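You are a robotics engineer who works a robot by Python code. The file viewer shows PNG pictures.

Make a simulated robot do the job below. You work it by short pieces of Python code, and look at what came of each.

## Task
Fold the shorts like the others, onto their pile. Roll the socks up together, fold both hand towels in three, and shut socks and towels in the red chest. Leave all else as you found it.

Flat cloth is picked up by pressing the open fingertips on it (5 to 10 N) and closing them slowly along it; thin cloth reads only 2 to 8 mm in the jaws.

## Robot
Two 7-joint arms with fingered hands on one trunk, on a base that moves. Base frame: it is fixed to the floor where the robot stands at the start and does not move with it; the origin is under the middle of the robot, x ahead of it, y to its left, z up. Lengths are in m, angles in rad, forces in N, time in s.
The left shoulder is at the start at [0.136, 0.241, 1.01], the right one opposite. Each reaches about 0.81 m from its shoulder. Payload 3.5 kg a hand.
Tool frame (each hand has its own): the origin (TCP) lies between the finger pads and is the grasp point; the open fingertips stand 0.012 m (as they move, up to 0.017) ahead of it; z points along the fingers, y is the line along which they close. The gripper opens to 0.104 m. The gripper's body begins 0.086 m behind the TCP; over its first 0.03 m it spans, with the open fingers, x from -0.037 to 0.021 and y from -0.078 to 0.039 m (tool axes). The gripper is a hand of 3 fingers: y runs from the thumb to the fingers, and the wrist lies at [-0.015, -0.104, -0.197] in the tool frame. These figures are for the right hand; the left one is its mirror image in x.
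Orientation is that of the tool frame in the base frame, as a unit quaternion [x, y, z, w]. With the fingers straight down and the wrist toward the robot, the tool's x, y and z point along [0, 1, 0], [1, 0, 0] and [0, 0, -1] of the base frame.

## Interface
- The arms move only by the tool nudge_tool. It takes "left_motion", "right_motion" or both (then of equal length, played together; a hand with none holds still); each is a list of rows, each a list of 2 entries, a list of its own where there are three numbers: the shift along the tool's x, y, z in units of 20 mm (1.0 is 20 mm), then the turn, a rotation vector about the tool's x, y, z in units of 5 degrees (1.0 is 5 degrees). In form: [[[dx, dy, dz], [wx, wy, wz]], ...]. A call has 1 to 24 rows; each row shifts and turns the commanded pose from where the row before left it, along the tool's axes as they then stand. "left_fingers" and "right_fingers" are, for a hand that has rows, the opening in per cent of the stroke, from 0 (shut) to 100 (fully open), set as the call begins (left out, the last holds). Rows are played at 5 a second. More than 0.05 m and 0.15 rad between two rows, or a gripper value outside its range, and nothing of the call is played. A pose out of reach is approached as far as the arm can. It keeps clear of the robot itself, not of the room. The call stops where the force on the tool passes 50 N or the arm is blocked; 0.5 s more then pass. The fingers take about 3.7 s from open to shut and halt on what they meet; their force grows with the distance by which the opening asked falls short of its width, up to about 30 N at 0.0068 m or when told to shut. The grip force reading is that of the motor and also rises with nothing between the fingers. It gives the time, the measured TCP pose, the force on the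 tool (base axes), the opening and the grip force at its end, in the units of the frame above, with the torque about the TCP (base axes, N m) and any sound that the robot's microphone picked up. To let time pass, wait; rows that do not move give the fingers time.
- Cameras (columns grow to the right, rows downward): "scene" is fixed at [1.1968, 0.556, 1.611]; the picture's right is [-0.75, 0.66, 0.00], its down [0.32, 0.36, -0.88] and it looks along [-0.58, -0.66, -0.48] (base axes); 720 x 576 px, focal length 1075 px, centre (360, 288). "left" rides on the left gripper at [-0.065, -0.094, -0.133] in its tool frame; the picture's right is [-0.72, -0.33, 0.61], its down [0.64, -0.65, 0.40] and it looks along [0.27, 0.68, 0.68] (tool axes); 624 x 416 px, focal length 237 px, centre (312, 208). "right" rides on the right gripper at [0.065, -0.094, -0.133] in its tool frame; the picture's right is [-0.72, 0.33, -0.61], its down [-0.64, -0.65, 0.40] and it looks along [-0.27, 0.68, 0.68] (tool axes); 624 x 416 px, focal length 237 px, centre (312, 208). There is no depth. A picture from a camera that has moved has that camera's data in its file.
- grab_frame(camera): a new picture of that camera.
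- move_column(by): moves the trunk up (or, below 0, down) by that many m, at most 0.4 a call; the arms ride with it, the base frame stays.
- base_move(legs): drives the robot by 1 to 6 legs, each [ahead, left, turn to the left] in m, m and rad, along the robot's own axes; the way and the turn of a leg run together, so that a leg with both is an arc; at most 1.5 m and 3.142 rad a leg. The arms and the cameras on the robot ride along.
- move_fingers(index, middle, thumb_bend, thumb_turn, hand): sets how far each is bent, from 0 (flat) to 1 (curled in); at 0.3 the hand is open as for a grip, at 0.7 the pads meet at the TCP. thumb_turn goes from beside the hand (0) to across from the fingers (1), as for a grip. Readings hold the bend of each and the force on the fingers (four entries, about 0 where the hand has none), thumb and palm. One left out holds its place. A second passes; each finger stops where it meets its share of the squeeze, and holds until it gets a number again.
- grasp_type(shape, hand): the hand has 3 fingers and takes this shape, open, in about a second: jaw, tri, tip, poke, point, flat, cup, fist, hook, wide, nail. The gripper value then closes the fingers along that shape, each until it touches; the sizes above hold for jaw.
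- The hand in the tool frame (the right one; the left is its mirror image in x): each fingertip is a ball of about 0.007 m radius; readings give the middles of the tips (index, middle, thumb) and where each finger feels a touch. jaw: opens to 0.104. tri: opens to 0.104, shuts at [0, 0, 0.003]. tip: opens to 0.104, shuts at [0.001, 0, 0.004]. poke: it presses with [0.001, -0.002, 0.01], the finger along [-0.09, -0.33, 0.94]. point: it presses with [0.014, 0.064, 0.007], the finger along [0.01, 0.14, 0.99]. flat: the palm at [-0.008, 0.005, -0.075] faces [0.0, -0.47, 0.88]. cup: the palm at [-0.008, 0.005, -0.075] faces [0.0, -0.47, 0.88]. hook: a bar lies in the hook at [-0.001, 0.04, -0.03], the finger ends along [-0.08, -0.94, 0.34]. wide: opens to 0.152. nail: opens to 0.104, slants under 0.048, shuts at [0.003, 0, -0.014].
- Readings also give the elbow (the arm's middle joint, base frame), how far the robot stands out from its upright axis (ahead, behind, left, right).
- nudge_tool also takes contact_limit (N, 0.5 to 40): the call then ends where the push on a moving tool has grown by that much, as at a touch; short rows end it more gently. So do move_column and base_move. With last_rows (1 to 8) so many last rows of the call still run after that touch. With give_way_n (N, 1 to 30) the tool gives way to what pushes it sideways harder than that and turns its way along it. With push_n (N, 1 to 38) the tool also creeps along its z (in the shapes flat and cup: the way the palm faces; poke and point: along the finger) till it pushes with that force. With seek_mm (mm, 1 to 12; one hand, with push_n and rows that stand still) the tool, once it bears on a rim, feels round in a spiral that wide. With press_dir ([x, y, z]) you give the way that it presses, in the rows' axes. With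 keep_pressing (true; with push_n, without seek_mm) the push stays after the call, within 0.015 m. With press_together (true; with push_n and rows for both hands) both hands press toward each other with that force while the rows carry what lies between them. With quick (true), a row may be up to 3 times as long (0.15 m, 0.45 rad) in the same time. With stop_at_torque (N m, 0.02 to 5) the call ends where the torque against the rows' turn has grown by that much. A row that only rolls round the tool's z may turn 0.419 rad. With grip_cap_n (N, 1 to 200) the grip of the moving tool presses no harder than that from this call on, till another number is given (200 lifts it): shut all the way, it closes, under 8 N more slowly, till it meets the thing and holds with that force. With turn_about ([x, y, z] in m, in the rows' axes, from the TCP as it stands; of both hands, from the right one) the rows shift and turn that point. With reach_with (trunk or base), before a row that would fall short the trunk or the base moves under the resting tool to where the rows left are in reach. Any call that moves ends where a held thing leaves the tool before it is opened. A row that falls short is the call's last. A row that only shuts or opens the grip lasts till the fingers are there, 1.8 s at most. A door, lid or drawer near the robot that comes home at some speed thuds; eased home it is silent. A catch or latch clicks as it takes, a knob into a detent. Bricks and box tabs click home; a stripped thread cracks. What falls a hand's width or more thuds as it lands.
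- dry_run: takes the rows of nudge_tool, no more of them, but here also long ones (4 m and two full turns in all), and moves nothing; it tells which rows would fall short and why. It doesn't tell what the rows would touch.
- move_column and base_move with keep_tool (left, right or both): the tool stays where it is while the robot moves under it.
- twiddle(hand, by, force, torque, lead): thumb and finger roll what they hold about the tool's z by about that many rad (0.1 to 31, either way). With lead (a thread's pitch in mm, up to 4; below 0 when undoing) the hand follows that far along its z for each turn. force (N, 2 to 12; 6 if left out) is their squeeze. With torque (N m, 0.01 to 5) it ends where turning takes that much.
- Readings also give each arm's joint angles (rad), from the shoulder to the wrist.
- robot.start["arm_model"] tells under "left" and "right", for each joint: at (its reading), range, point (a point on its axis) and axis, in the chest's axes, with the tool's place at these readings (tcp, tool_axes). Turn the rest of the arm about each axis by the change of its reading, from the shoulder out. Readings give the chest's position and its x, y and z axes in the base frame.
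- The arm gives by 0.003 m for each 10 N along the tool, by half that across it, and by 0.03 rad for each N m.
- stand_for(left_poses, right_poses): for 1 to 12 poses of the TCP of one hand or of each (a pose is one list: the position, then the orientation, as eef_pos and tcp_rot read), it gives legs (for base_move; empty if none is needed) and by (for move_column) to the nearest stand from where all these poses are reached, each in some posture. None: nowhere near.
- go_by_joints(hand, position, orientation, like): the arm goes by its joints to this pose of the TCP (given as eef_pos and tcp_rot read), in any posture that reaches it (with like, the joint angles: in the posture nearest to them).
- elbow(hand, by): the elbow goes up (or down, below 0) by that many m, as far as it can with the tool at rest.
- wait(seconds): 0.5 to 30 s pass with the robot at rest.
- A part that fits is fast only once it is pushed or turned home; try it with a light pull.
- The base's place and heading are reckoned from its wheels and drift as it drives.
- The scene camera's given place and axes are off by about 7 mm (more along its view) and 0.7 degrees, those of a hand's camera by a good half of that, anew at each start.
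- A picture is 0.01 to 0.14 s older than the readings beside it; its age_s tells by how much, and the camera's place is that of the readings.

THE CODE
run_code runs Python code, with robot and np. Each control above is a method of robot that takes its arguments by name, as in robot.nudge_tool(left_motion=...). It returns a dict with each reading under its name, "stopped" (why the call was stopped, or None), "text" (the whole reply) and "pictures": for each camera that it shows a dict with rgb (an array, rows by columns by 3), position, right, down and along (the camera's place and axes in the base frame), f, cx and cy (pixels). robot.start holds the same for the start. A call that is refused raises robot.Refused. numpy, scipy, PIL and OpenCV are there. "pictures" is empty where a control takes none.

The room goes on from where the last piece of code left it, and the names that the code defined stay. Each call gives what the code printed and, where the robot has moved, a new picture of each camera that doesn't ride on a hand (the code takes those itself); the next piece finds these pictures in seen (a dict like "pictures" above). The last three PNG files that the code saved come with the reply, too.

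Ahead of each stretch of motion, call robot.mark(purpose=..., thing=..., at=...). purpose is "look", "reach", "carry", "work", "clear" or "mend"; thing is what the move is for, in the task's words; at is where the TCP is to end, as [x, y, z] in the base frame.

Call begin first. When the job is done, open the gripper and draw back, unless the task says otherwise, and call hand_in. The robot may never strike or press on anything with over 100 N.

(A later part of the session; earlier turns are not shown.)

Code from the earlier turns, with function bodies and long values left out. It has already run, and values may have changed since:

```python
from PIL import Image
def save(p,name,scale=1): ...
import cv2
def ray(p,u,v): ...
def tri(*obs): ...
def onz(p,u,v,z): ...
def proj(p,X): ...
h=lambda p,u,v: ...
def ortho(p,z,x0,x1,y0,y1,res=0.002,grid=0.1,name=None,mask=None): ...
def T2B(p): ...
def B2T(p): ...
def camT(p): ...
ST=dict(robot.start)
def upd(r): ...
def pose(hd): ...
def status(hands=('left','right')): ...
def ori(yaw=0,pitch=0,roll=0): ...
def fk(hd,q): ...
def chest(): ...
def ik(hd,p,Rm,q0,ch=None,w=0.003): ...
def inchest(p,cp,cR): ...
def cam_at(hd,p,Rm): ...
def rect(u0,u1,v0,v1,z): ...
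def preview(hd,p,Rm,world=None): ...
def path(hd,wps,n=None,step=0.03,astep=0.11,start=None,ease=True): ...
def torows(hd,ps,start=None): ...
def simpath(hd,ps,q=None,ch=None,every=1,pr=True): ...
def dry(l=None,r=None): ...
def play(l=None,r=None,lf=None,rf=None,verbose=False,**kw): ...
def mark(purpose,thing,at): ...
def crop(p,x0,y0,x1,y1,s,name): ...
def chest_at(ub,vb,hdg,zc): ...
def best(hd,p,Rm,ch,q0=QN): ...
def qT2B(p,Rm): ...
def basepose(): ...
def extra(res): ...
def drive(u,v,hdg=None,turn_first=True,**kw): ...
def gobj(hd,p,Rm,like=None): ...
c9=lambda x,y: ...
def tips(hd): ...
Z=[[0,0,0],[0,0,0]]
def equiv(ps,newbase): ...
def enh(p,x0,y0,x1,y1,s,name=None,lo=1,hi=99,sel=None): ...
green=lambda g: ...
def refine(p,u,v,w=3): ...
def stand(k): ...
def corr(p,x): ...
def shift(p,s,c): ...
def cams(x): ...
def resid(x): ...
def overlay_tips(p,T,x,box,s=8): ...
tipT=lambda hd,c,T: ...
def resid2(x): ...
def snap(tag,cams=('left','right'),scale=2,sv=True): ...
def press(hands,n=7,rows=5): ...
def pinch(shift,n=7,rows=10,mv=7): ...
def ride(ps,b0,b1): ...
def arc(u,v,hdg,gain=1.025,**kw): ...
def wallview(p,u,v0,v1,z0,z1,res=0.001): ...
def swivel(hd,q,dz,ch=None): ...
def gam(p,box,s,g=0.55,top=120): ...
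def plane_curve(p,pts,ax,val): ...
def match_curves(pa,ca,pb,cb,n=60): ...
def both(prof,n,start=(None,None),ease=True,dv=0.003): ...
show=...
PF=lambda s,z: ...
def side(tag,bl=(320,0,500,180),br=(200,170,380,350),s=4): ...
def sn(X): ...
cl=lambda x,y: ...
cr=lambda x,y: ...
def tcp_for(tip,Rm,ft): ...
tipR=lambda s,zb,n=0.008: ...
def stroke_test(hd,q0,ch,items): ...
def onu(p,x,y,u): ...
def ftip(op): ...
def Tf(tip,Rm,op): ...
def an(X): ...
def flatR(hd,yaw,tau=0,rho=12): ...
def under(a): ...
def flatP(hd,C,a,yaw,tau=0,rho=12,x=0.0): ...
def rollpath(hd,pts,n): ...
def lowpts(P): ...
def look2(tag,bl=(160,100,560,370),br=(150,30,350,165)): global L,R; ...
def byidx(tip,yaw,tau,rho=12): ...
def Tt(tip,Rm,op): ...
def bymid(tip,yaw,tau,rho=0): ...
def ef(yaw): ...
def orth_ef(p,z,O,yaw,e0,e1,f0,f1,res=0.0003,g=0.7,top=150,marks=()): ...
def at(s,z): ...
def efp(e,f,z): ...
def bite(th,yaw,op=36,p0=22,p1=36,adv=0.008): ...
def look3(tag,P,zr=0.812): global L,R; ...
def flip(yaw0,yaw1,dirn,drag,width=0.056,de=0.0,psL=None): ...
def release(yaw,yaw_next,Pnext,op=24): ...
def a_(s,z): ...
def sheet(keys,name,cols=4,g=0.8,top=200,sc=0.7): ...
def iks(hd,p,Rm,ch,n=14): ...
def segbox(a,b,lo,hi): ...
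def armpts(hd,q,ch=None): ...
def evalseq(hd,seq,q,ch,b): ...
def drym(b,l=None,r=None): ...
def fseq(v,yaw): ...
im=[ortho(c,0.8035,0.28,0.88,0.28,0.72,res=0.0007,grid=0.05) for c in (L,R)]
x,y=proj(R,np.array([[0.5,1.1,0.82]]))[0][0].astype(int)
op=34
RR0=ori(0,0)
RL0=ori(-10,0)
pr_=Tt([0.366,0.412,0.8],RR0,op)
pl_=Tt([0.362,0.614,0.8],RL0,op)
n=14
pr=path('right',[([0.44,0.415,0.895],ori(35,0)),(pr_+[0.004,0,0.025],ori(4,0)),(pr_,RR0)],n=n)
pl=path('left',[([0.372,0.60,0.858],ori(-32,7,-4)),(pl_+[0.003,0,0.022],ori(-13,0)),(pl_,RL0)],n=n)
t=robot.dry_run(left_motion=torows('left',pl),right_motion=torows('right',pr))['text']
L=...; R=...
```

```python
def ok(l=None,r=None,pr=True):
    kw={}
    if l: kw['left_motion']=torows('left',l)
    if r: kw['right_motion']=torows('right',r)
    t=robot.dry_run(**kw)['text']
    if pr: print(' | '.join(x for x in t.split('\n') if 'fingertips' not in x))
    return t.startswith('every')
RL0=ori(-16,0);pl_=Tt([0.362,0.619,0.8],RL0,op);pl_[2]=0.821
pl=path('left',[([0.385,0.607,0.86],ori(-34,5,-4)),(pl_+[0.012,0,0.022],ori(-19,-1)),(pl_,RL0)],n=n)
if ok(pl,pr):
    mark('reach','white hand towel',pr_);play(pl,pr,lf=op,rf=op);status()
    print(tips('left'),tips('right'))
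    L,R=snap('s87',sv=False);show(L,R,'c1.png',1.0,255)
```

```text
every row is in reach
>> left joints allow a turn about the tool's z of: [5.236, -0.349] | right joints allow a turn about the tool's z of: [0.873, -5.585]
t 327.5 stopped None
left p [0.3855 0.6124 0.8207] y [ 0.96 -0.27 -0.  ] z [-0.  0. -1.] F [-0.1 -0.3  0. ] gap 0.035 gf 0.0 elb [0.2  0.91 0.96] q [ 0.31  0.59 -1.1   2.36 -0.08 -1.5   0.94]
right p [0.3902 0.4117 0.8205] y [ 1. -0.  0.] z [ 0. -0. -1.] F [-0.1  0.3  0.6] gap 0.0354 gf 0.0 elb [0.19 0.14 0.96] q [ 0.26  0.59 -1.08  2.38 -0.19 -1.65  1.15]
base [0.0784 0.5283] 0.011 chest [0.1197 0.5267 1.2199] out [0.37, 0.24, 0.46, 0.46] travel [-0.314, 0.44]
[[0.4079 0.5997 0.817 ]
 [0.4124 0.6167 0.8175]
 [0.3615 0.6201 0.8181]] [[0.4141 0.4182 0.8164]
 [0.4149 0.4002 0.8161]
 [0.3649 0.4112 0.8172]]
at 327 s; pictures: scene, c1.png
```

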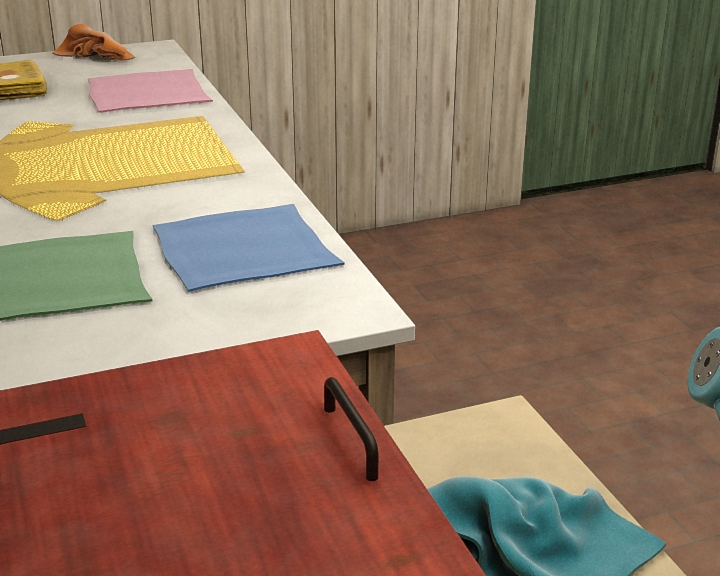

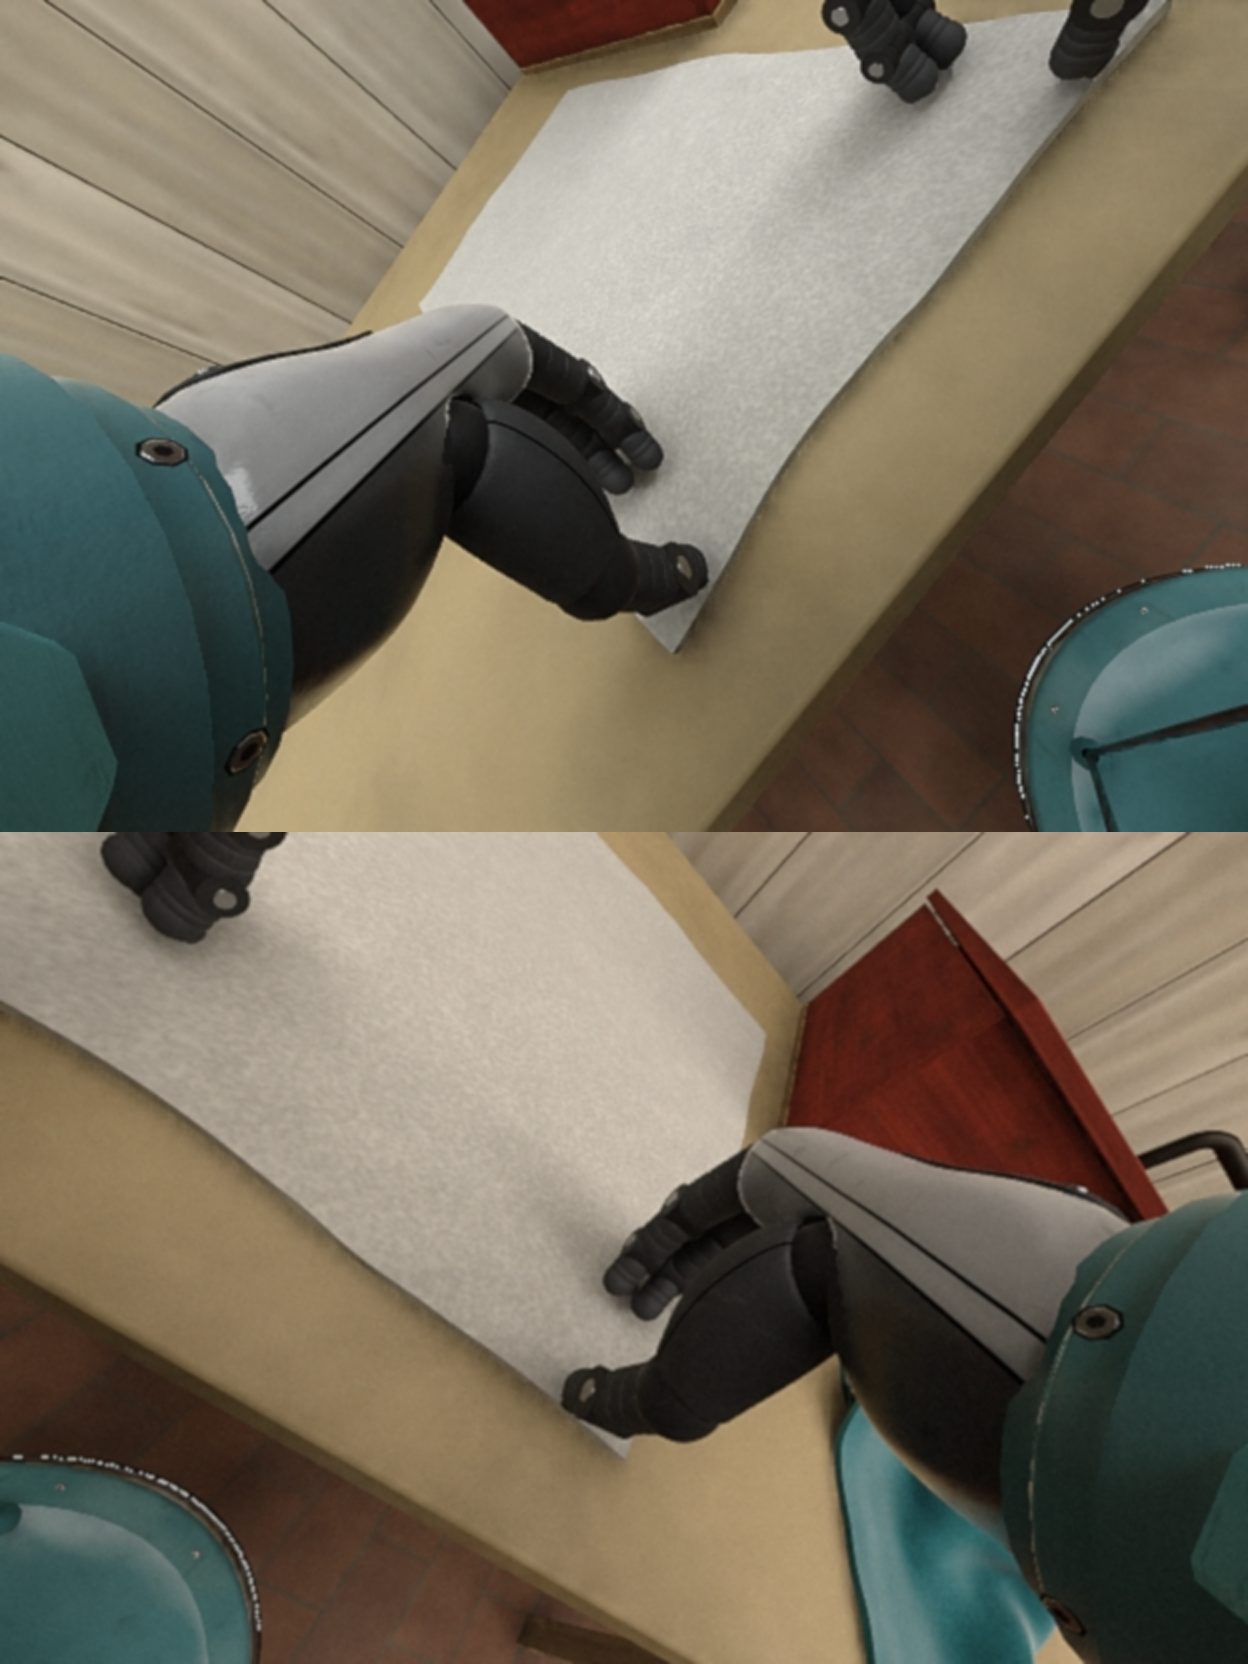

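```python
def orth2(cams,z,u0,u1,v0,v1,res=0.0005,grid=0.02,pts=(),name='c1.png',g=1.0,top=255):
    ims=[]
    for c in cams:
        c2=dict(c);c2['rgb']=(255*np.clip(c['rgb']/top,0,1)**g).astype(np.uint8)
        im=ortho(c2,z,u0,u1,v0,v1,res=res,grid=grid)
        for p in pts: cv2.circle(im,(int((v1-p[1])/res),int((u1-p[0])/res)),max(2,int(0.007/res)),(255,0,0),1)
        ims.append(im)
    Image.fromarray(np.hstack(ims)).save(name)
orth2((L,R),0.8035,0.32,0.50,0.35,0.68,res=0.0005,pts=list(tips('left'))+list(tips('right')))
# chest side
print(onz(L,525/2,72/2,0.80),onz(L,722/2,22/2,0.80),onz(R,805/2,(1005-832)/2,0.80),onz(R,935/2,(890-832)/2,0.973),onz(R,1040/2,(1000-832)/2,0.973))
```

```text
[1.0173 0.3357 0.8   ] [0.6192 0.3352 0.8   ] [1.0452 0.3344 0.8   ] [1.059  0.3345 0.973 ] [0.5846 0.3504 0.973 ]
at 327 s; pictures: c1.png
```

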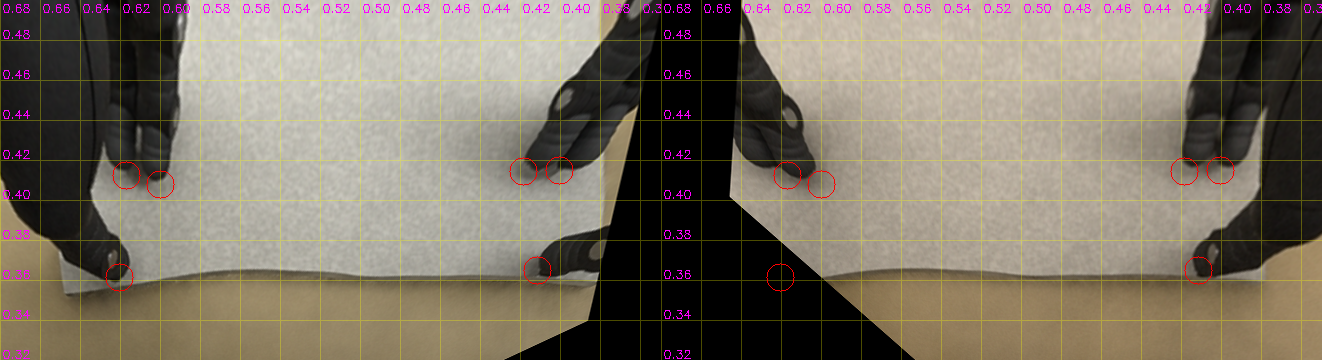

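```python
mark('work','white hand towel',[0.41,0.412,0.814])
rows=[[[0,0.075,0.1],[0,0,0]]]*2+[Z]*3
res=upd(robot.nudge_tool(left_motion=rows,right_motion=rows,push_n=6,grip_cap_n=14));extra(res);status()
pinch({'left':0.0177,'right':0.0177},n=6,rows=9,mv=7);status()
print(tips('left'),tips('right'))
L,R=snap('s88',sv=False);show(L,R,'c1.png',1.0,255)
```

```text
>> left joints allow a turn about the tool's z of: [5.236, -0.873] | right joints allow a turn about the tool's z of: [0.873, -5.411]
t 329.0 stopped None
left p [0.388  0.6112 0.8141] y [ 0.96 -0.27  0.  ] z [ 0.  0. -1.] F [-0.9  0.8  6.1] gap 0.036 gf 0.0 elb [0.2  0.91 0.96] q [ 0.3   0.58 -1.1   2.33 -0.09 -1.47  0.94]
right p [0.3933 0.4124 0.8151] y [1.   0.   0.01] z [ 0.01 -0.   -1.  ] F [-1.9 -0.7  7.5] gap 0.032 gf 0.0 elb [0.19 0.14 0.96] q [ 0.26  0.59 -1.08  2.35 -0.2  -1.62  1.15]
base [0.0784 0.5283] 0.011 chest [0.1188 0.5268 1.22  ] out [0.38, 0.24, 0.46, 0.46] travel [-0.314, 0.44]
>> left joints allow a turn about the tool's z of: [4.712, -1.047] | right joints allow a turn about the tool's z of: [0.873, -5.411]
t 331.3 stopped None
left p [0.405  0.6049 0.815 ] y [ 0.96 -0.28 -0.  ] z [-0. -0. -1.] F [-1.2 -1.8  5.4] gap 0.0 gf 14.2 elb [0.21 0.9  0.96] q [ 0.34  0.55 -1.08  2.29 -0.04 -1.47  0.92]
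right p [0.411  0.413  0.8153] y [1. 0. 0.] z [ 0.  0. -1.] F [-1.3  2.3  5.3] gap 0.0 gf 13.7 elb [0.2  0.14 0.96] q [ 0.3   0.58 -1.04  2.32 -0.14 -1.61  1.13]
base [0.0784 0.5283] 0.012 chest [0.1191 0.5268 1.2199] out [0.38, 0.24, 0.45, 0.46] travel [-0.314, 0.44]
[[0.4069 0.6008 0.8115]
 [0.4086 0.6147 0.8106]
 [0.393  0.6091 0.8109]] [[0.4144 0.4164 0.8111]
 [0.4152 0.4021 0.8116]
 [0.3995 0.412  0.8115]]
at 331 s; pictures: scene, c1.png
```

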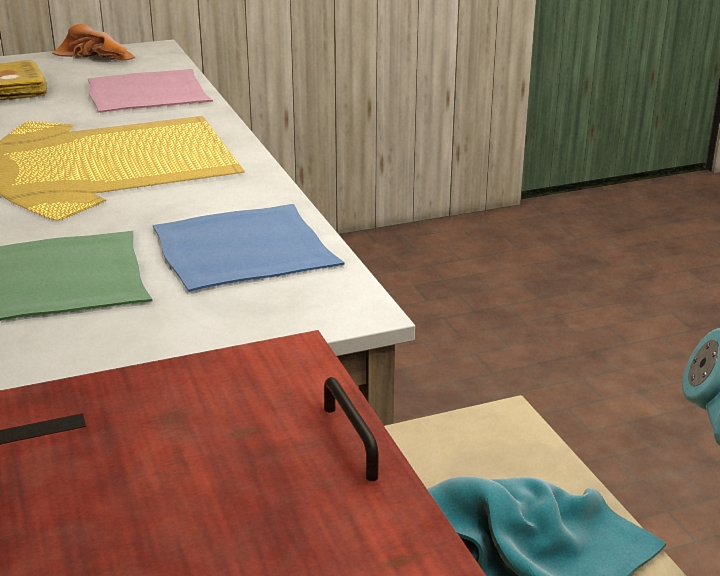

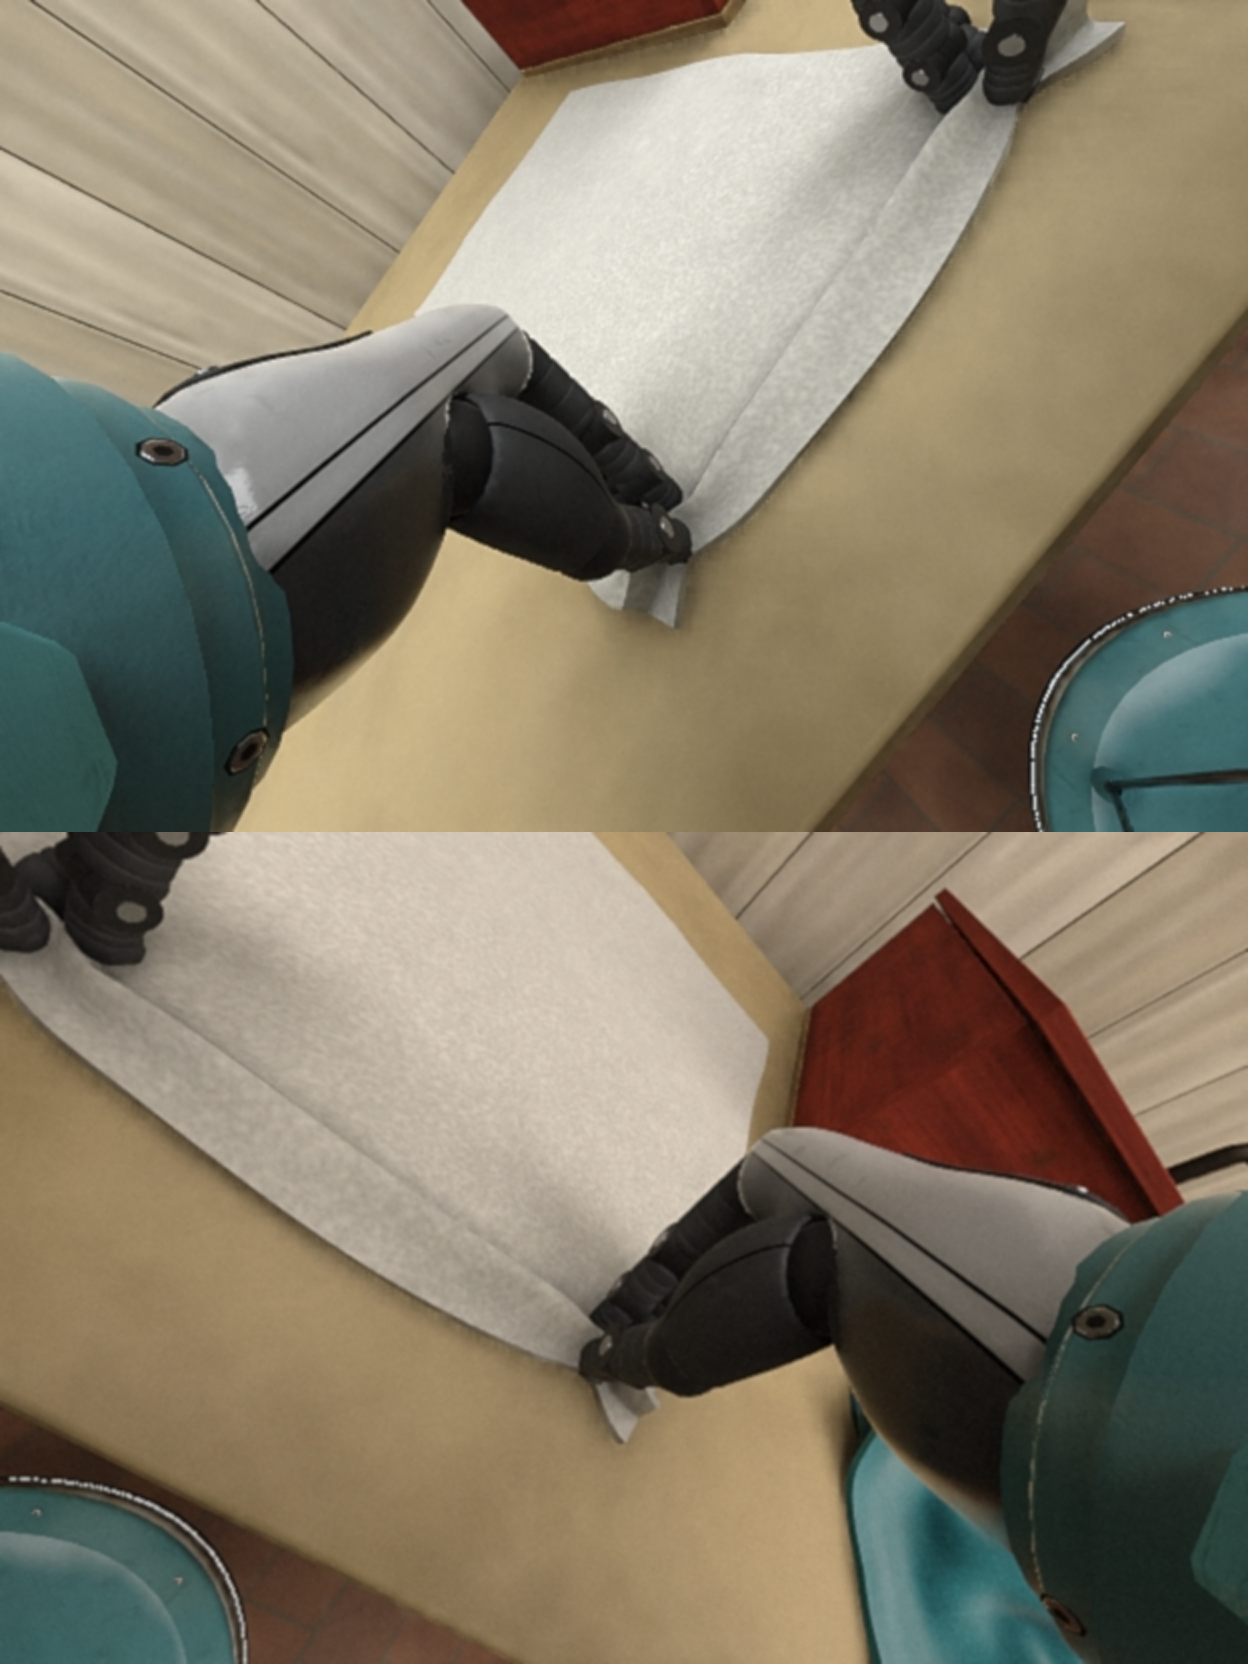

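```python
def byexit(u,v,z,yaw,pt):
    Rm=ori(yaw,pt);return (np.array([u,v,z])-Rm@np.array([0,0,0.009]),Rm)
K=[(0.415,0.822,-2),(0.445,0.852,-11),(0.51,0.872,-24),(0.575,0.853,-35),(0.604,0.8165,-40)]
n=17
pr=path('right',[byexit(u-0.001,0.412,z,0,pt) for u,z,pt in K],n=n)
pl=path('left',[byexit(u-0.003,0.608,z,yw,pt) for (u,z,pt),yw in zip(K,(-16,-15,-12,-9,-8))],n=n)
print(pl[-1][0],pr[-1][0]);print(evalseq('right',pr,np.array(ST['right_joint angles']),chest(),basepose())[:5])
if ok(pl,pr):
    mark('work','white hand towel',pr[-1][0]);play(pl,pr);status()
    L,R=snap('s89',sv=False);show(L,R,'c1.png',1.0,255)
    orth2((L,R),0.808,0.42,0.85,0.33,0.70,res=0.0006,pts=list(tips('left'))+list(tips('right')),name='c2.png')
```

```text
[0.6067 0.6072 0.8234] [0.6088 0.412  0.8234]
(np.float64(0.0), np.float64(0.1), np.float64(0.081), np.float64(0.248), np.float64(0.96))
every row is in reach
>> left joints allow a turn about the tool's z of: [0.524, -0.524] | right joints allow a turn about the tool's z of: [0.524, -0.698]
t 335.4 stopped None
left p [0.6074 0.6087 0.8209] y [ 0.76 -0.1  -0.64] z [-0.63  0.09 -0.77] F [ 2.9  0.1 -0.7] gap 0.0 gf 14.2 elb [0.41 0.74 1.08] q [ 1.17 -0.02 -0.97  0.66  0.81 -1.53  0.4 ]
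right p [0.608  0.4111 0.8218] y [ 0.77  0.   -0.64] z [-0.64  0.01 -0.77] F [-0.3  1.9  0.8] gap 0.0 gf 13.8 elb [0.4  0.28 1.06] q [ 1.09  0.11 -0.84  0.83  0.75 -1.61  0.51]
base [0.0784 0.5283] 0.011 chest [0.1196 0.5265 1.2202] out [0.63, 0.24, 0.3, 0.33] travel [-0.314, 0.44]
at 335 s; pictures: scene, c1.png, c2.png
```

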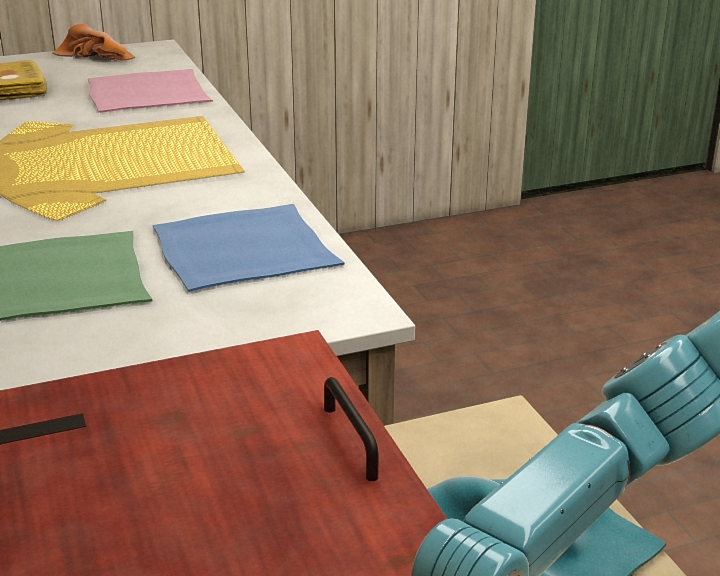

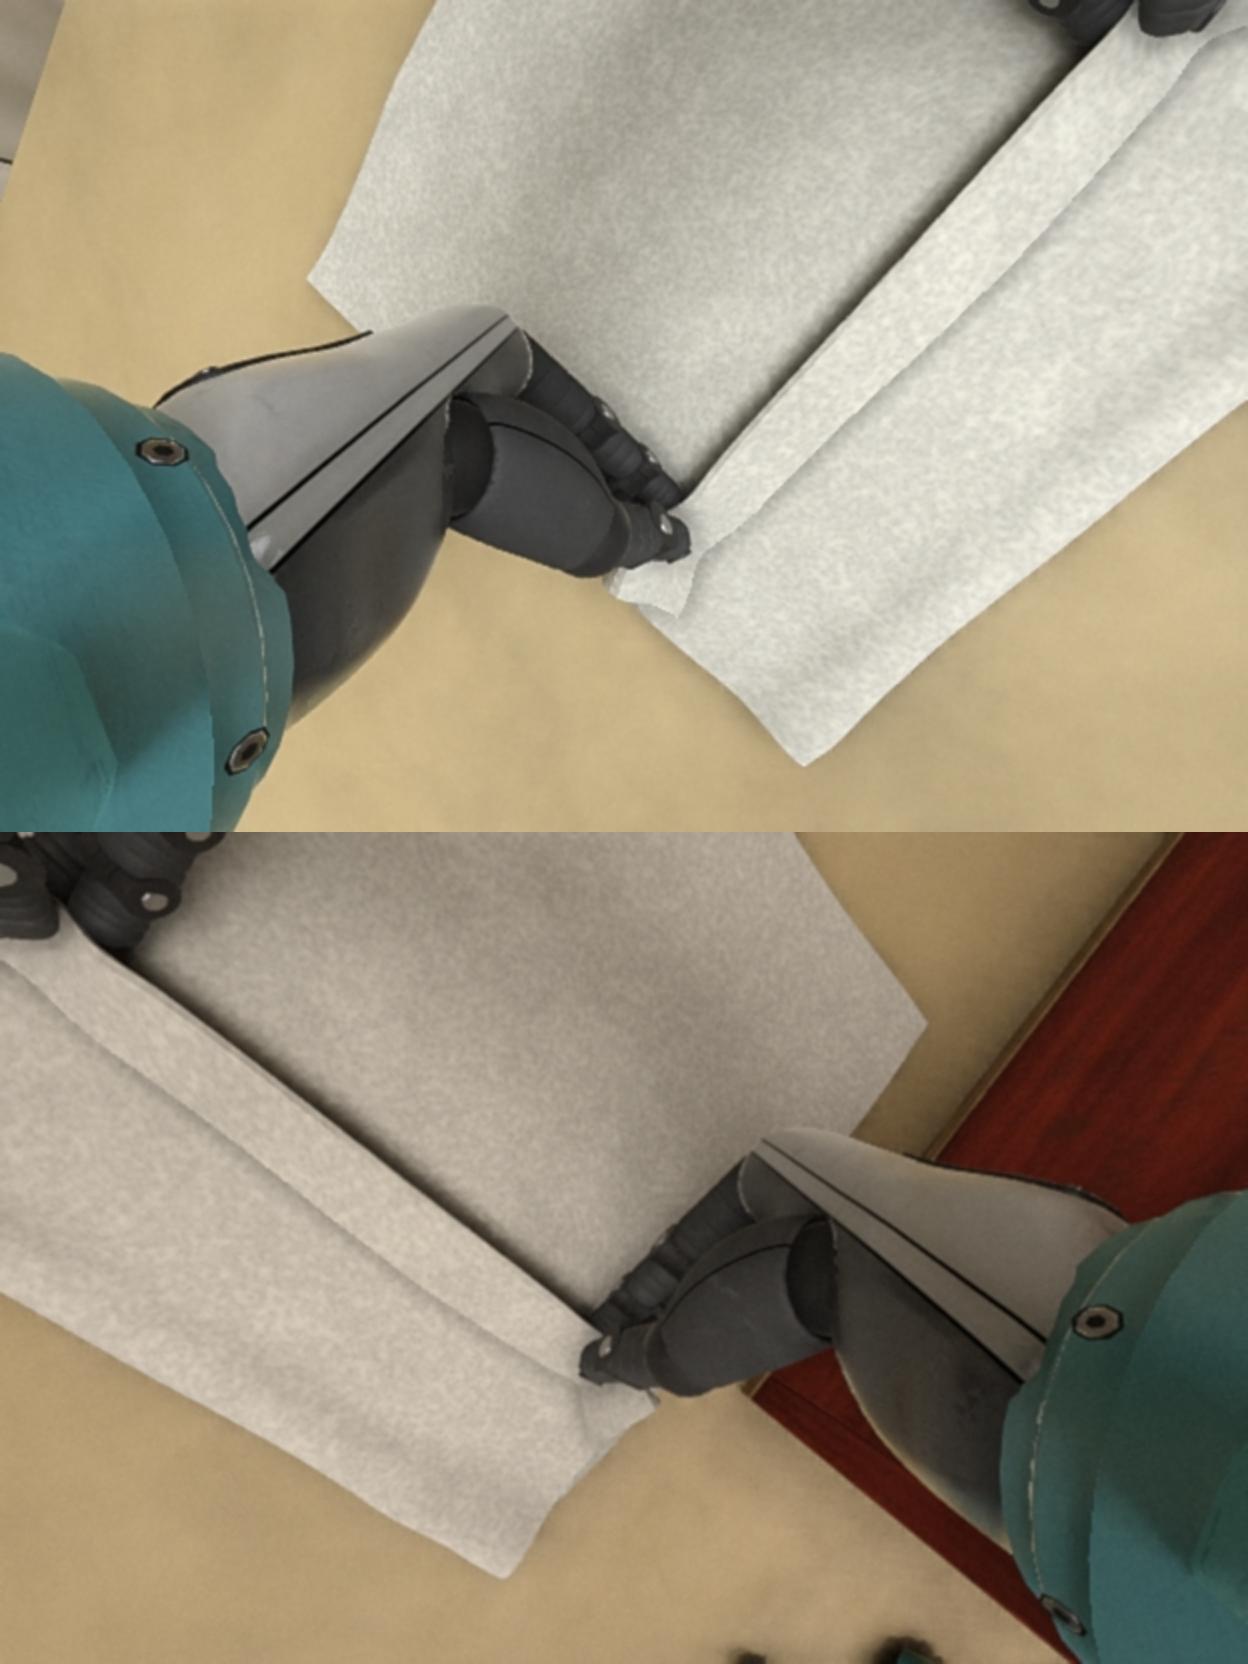

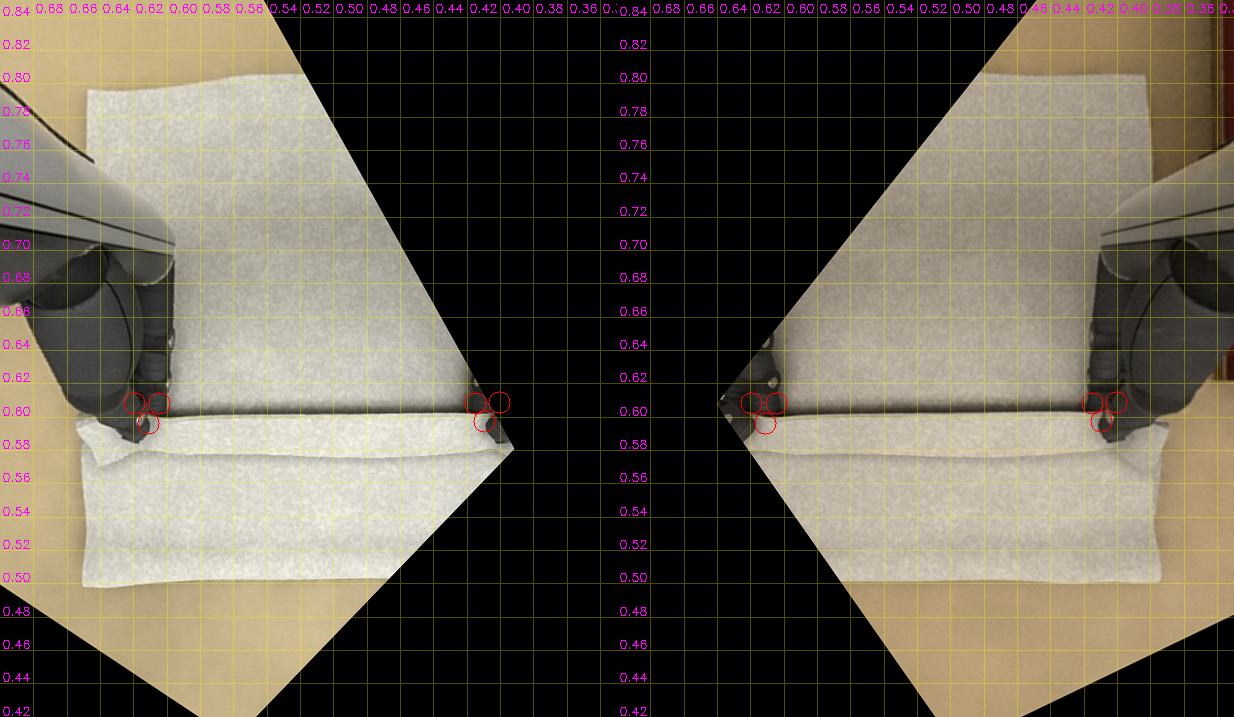

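```python
def relfar(hd,yaw,vend,op=34,uend=0.745,zend=0.85,pt0=-40):
    p1,R1=pose(hd);f0=p1+R1@ftip(0)[0]
    ps=[(Tf(f0+[0.0015*k,0,0.0004*k],ori(yaw,pt0+0.6*k),min(op,6.8*k)),ori(yaw,pt0+0.6*k)) for k in range(1,6)]
    f1=f0+[0.0075,0,0.002]
    w=[(Tf(f1+[0.03,0,0.001],ori(yaw,-29),op),ori(yaw,-29)),(Tf(f1+[0.075,0,0.008],ori(yaw,-18),op),ori(yaw,-18)),(np.array([uend,vend,zend]),ori(yaw,0))]
    return ps+path(hd,w,start=ps[-1],n=10)
pl=relfar('left',-8,0.612);pr=relfar('right',0,0.414)
print(evalseq('right',pr,np.array(ST['right_joint angles']),chest(),basepose())[:5])
if ok(pl,pr):
    mark('reach','white hand towel',[0.775,0.414,0.815]);play(pl,pr,lf=34,rf=34);status()
    L,R=snap('s90',sv=False);show(L,R,'c1.png',1.0,255)
    orth2((L,R),0.804,0.48,0.86,0.33,0.70,res=0.0006,pts=list(tips('left'))+list(tips('right')),name='c2.png')
```

```text
(np.float64(0.0), np.float64(0.35), np.float64(0.081), np.float64(0.394), np.float64(1.05))
every row is in reach
>> left joints allow a turn about the tool's z of: [0.698, -0.698] | right joints allow a turn about the tool's z of: [0.698, -0.873]
t 338.9 stopped None
left p [0.7449 0.612  0.8503] y [ 0.99 -0.14 -0.  ] z [-0.  0. -1.] F [-0.7  0.4 -0.8] gap 0.035 gf 0.0 elb [0.4  0.78 1.07] q [ 1.12  0.11 -0.96  0.88  0.5  -1.    0.54]
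right p [0.746  0.4133 0.8504] y [ 1. -0.  0.] z [ 0. -0. -1.] F [-0.5  0.8 -0.1] gap 0.0367 gf 0.0 elb [0.4  0.26 1.06] q [ 1.06  0.16 -0.88  0.97  0.37 -1.08  0.67]
base [0.0784 0.5283] 0.011 chest [0.1196 0.5266 1.2201] out [0.73, 0.24, 0.33, 0.34] travel [-0.314, 0.44]
at 339 s; pictures: scene, c1.png, c2.png
```

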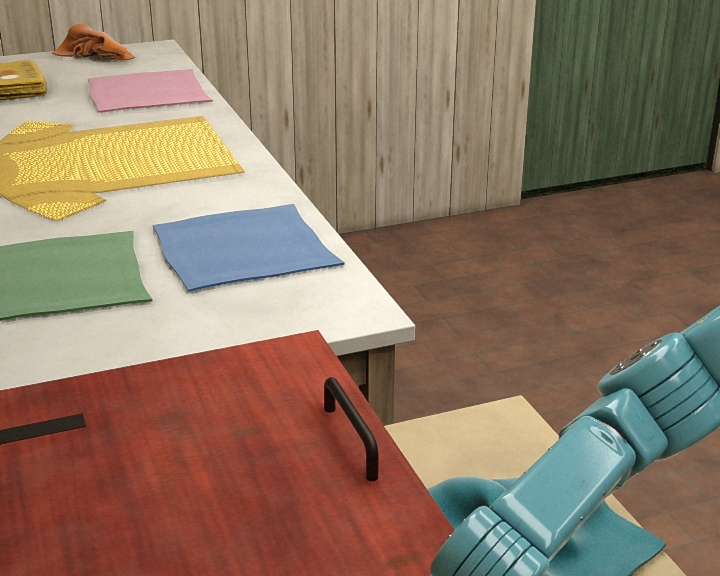

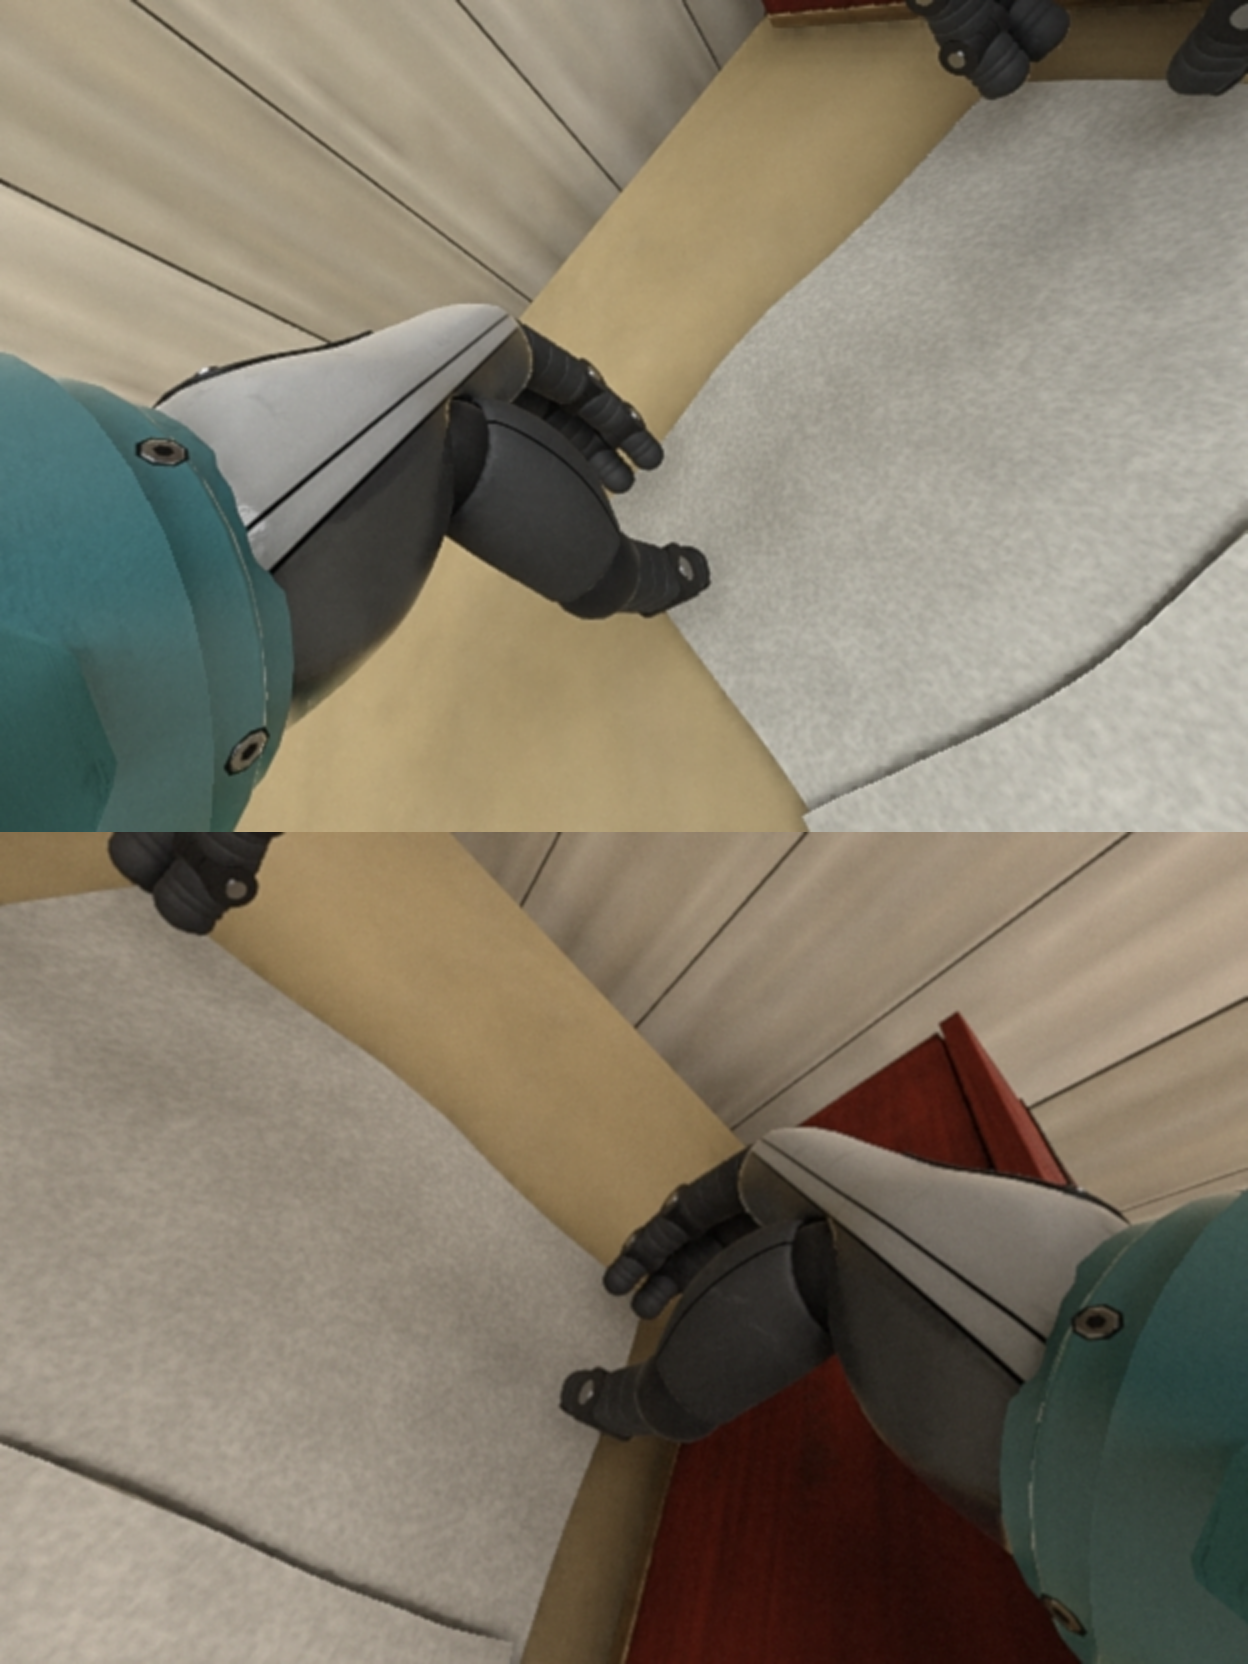

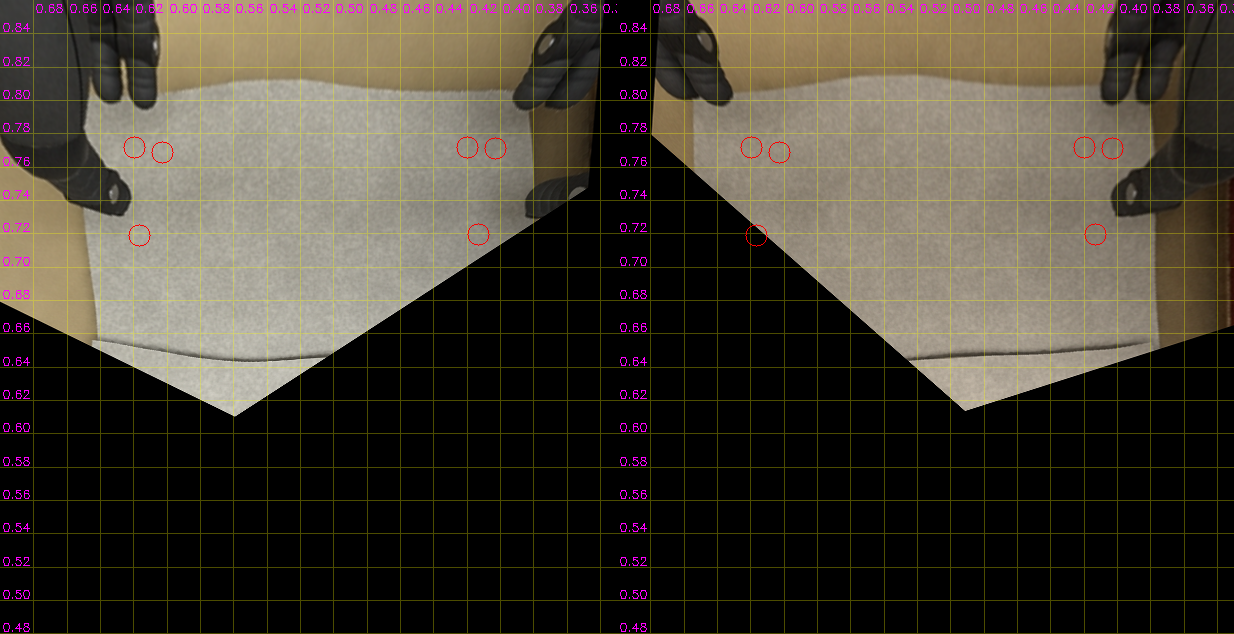

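```python
RR0=ori(0,0);RL0=ori(-6,0)
pr_=Tf([0.7985,0.415,0.8],RR0,op);pr_[2]=0.819
pl_=Tf([0.7945,0.611,0.8],RL0,op);pl_[2]=0.819
pr=path('right',[(pr_+[-0.004,0,0.014],RR0),(pr_,RR0)],n=4);pl=path('left',[(pl_+[-0.004,0,0.014],RL0),(pl_,RL0)],n=4)
dn=lambda ps:ps+[(ps[-1][0]-[0,0,0.008],ps[-1][1])]
if ok(dn(pl),dn(pr)):
    play(pl,pr);status()
    mark('work','white hand towel',[0.755,0.413,0.814])
    press(['left','right'],6,4);status()
    pinch({'left':-0.0177,'right':-0.0177},n=6,rows=9,mv=7);status()
    L,R=snap('s91',sv=False);show(L,R,'c1.png',1.0,255)
```

```text
every row is in reach
>> left joints allow a turn about the tool's z of: [0.0, -0.175] | right joints allow a turn about the tool's z of: [0.175, -0.349]
t 340.6 stopped None
left p [0.7696 0.6119 0.8189] y [ 0.99 -0.11 -0.  ] z [-0. -0. -1.] F [0.  0.  0.1] gap 0.035 gf 0.0 elb [0.41 0.71 1.1 ] q [ 1.23 -0.11 -0.92  0.31  0.56 -0.72  0.38]
right p [0.7737 0.4131 0.8183] y [ 1. -0.  0.] z [ 0. -0. -1.] F [-0.2  0.3  0.4] gap 0.0367 gf 0.0 elb [0.41 0.31 1.08] q [ 1.17 -0.01 -0.87  0.5   0.4  -0.82  0.55]
base [0.0784 0.5283] 0.011 chest [0.1196 0.5266 1.2201] out [0.76, 0.24, 0.3, 0.3] travel [-0.314, 0.44]
>> left hand out of reach, approached as far as the arm can: row 3 (row 3: the arm is stretched; short by 0.0 m and 0.0 rad) | left joints allow a turn about the tool's z of: [0.0, 0.0] | right joints allow a turn about the tool's z of: [0.175, -0.175]
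t 341.6 stopped None
left p [0.7695 0.6121 0.8143] y [ 0.99 -0.11  0.  ] z [ 0.  0. -1.] F [ 0.6 -0.1  2.1] gap 0.0347 gf 0.0 elb [0.41 0.71 1.1 ] q [ 1.24 -0.13 -0.92  0.28  0.56 -0.69  0.36]
right p [0.7745 0.4132 0.8148] y [ 1. -0.  0.] z [ 0. -0. -1.] F [-1.5 -0.3  6. ] gap 0.0364 gf 0.0 elb [0.41 0.32 1.08] q [ 1.17 -0.02 -0.87  0.47  0.4  -0.8   0.54]
base [0.0784 0.5283] 0.011 chest [0.1193 0.5264 1.2183] out [0.76, 0.24, 0.3, 0.3] travel [-0.314, 0.44]
>> left joints allow a turn about the tool's z of: [0.349, -0.524] | right joints allow a turn about the tool's z of: [0.524, -0.524]
t 343.9 stopped None
left p [0.7521 0.6127 0.8144] y [ 0.99 -0.11  0.01] z [ 0.01 -0.   -1.  ] F [ 1.7 -1.4  7.2] gap 0.0 gf 13.8 elb [0.4  0.76 1.06] q [ 1.11  0.03 -0.96  0.68  0.46 -0.86  0.54]
right p [0.7568 0.414  0.816 ] y [1. 0. 0.] z [ 0.  0. -1.] F [-0.1 -0.1  7.3] gap 0.0 gf 14.1 elb [0.4  0.29 1.06] q [ 1.08  0.08 -0.87  0.74  0.36 -0.93  0.62]
base [0.0784 0.5283] 0.011 chest [0.119  0.5264 1.2182] out [0.72, 0.24, 0.31, 0.32] travel [-0.314, 0.44]
at 344 s; pictures: scene, c1.png
```

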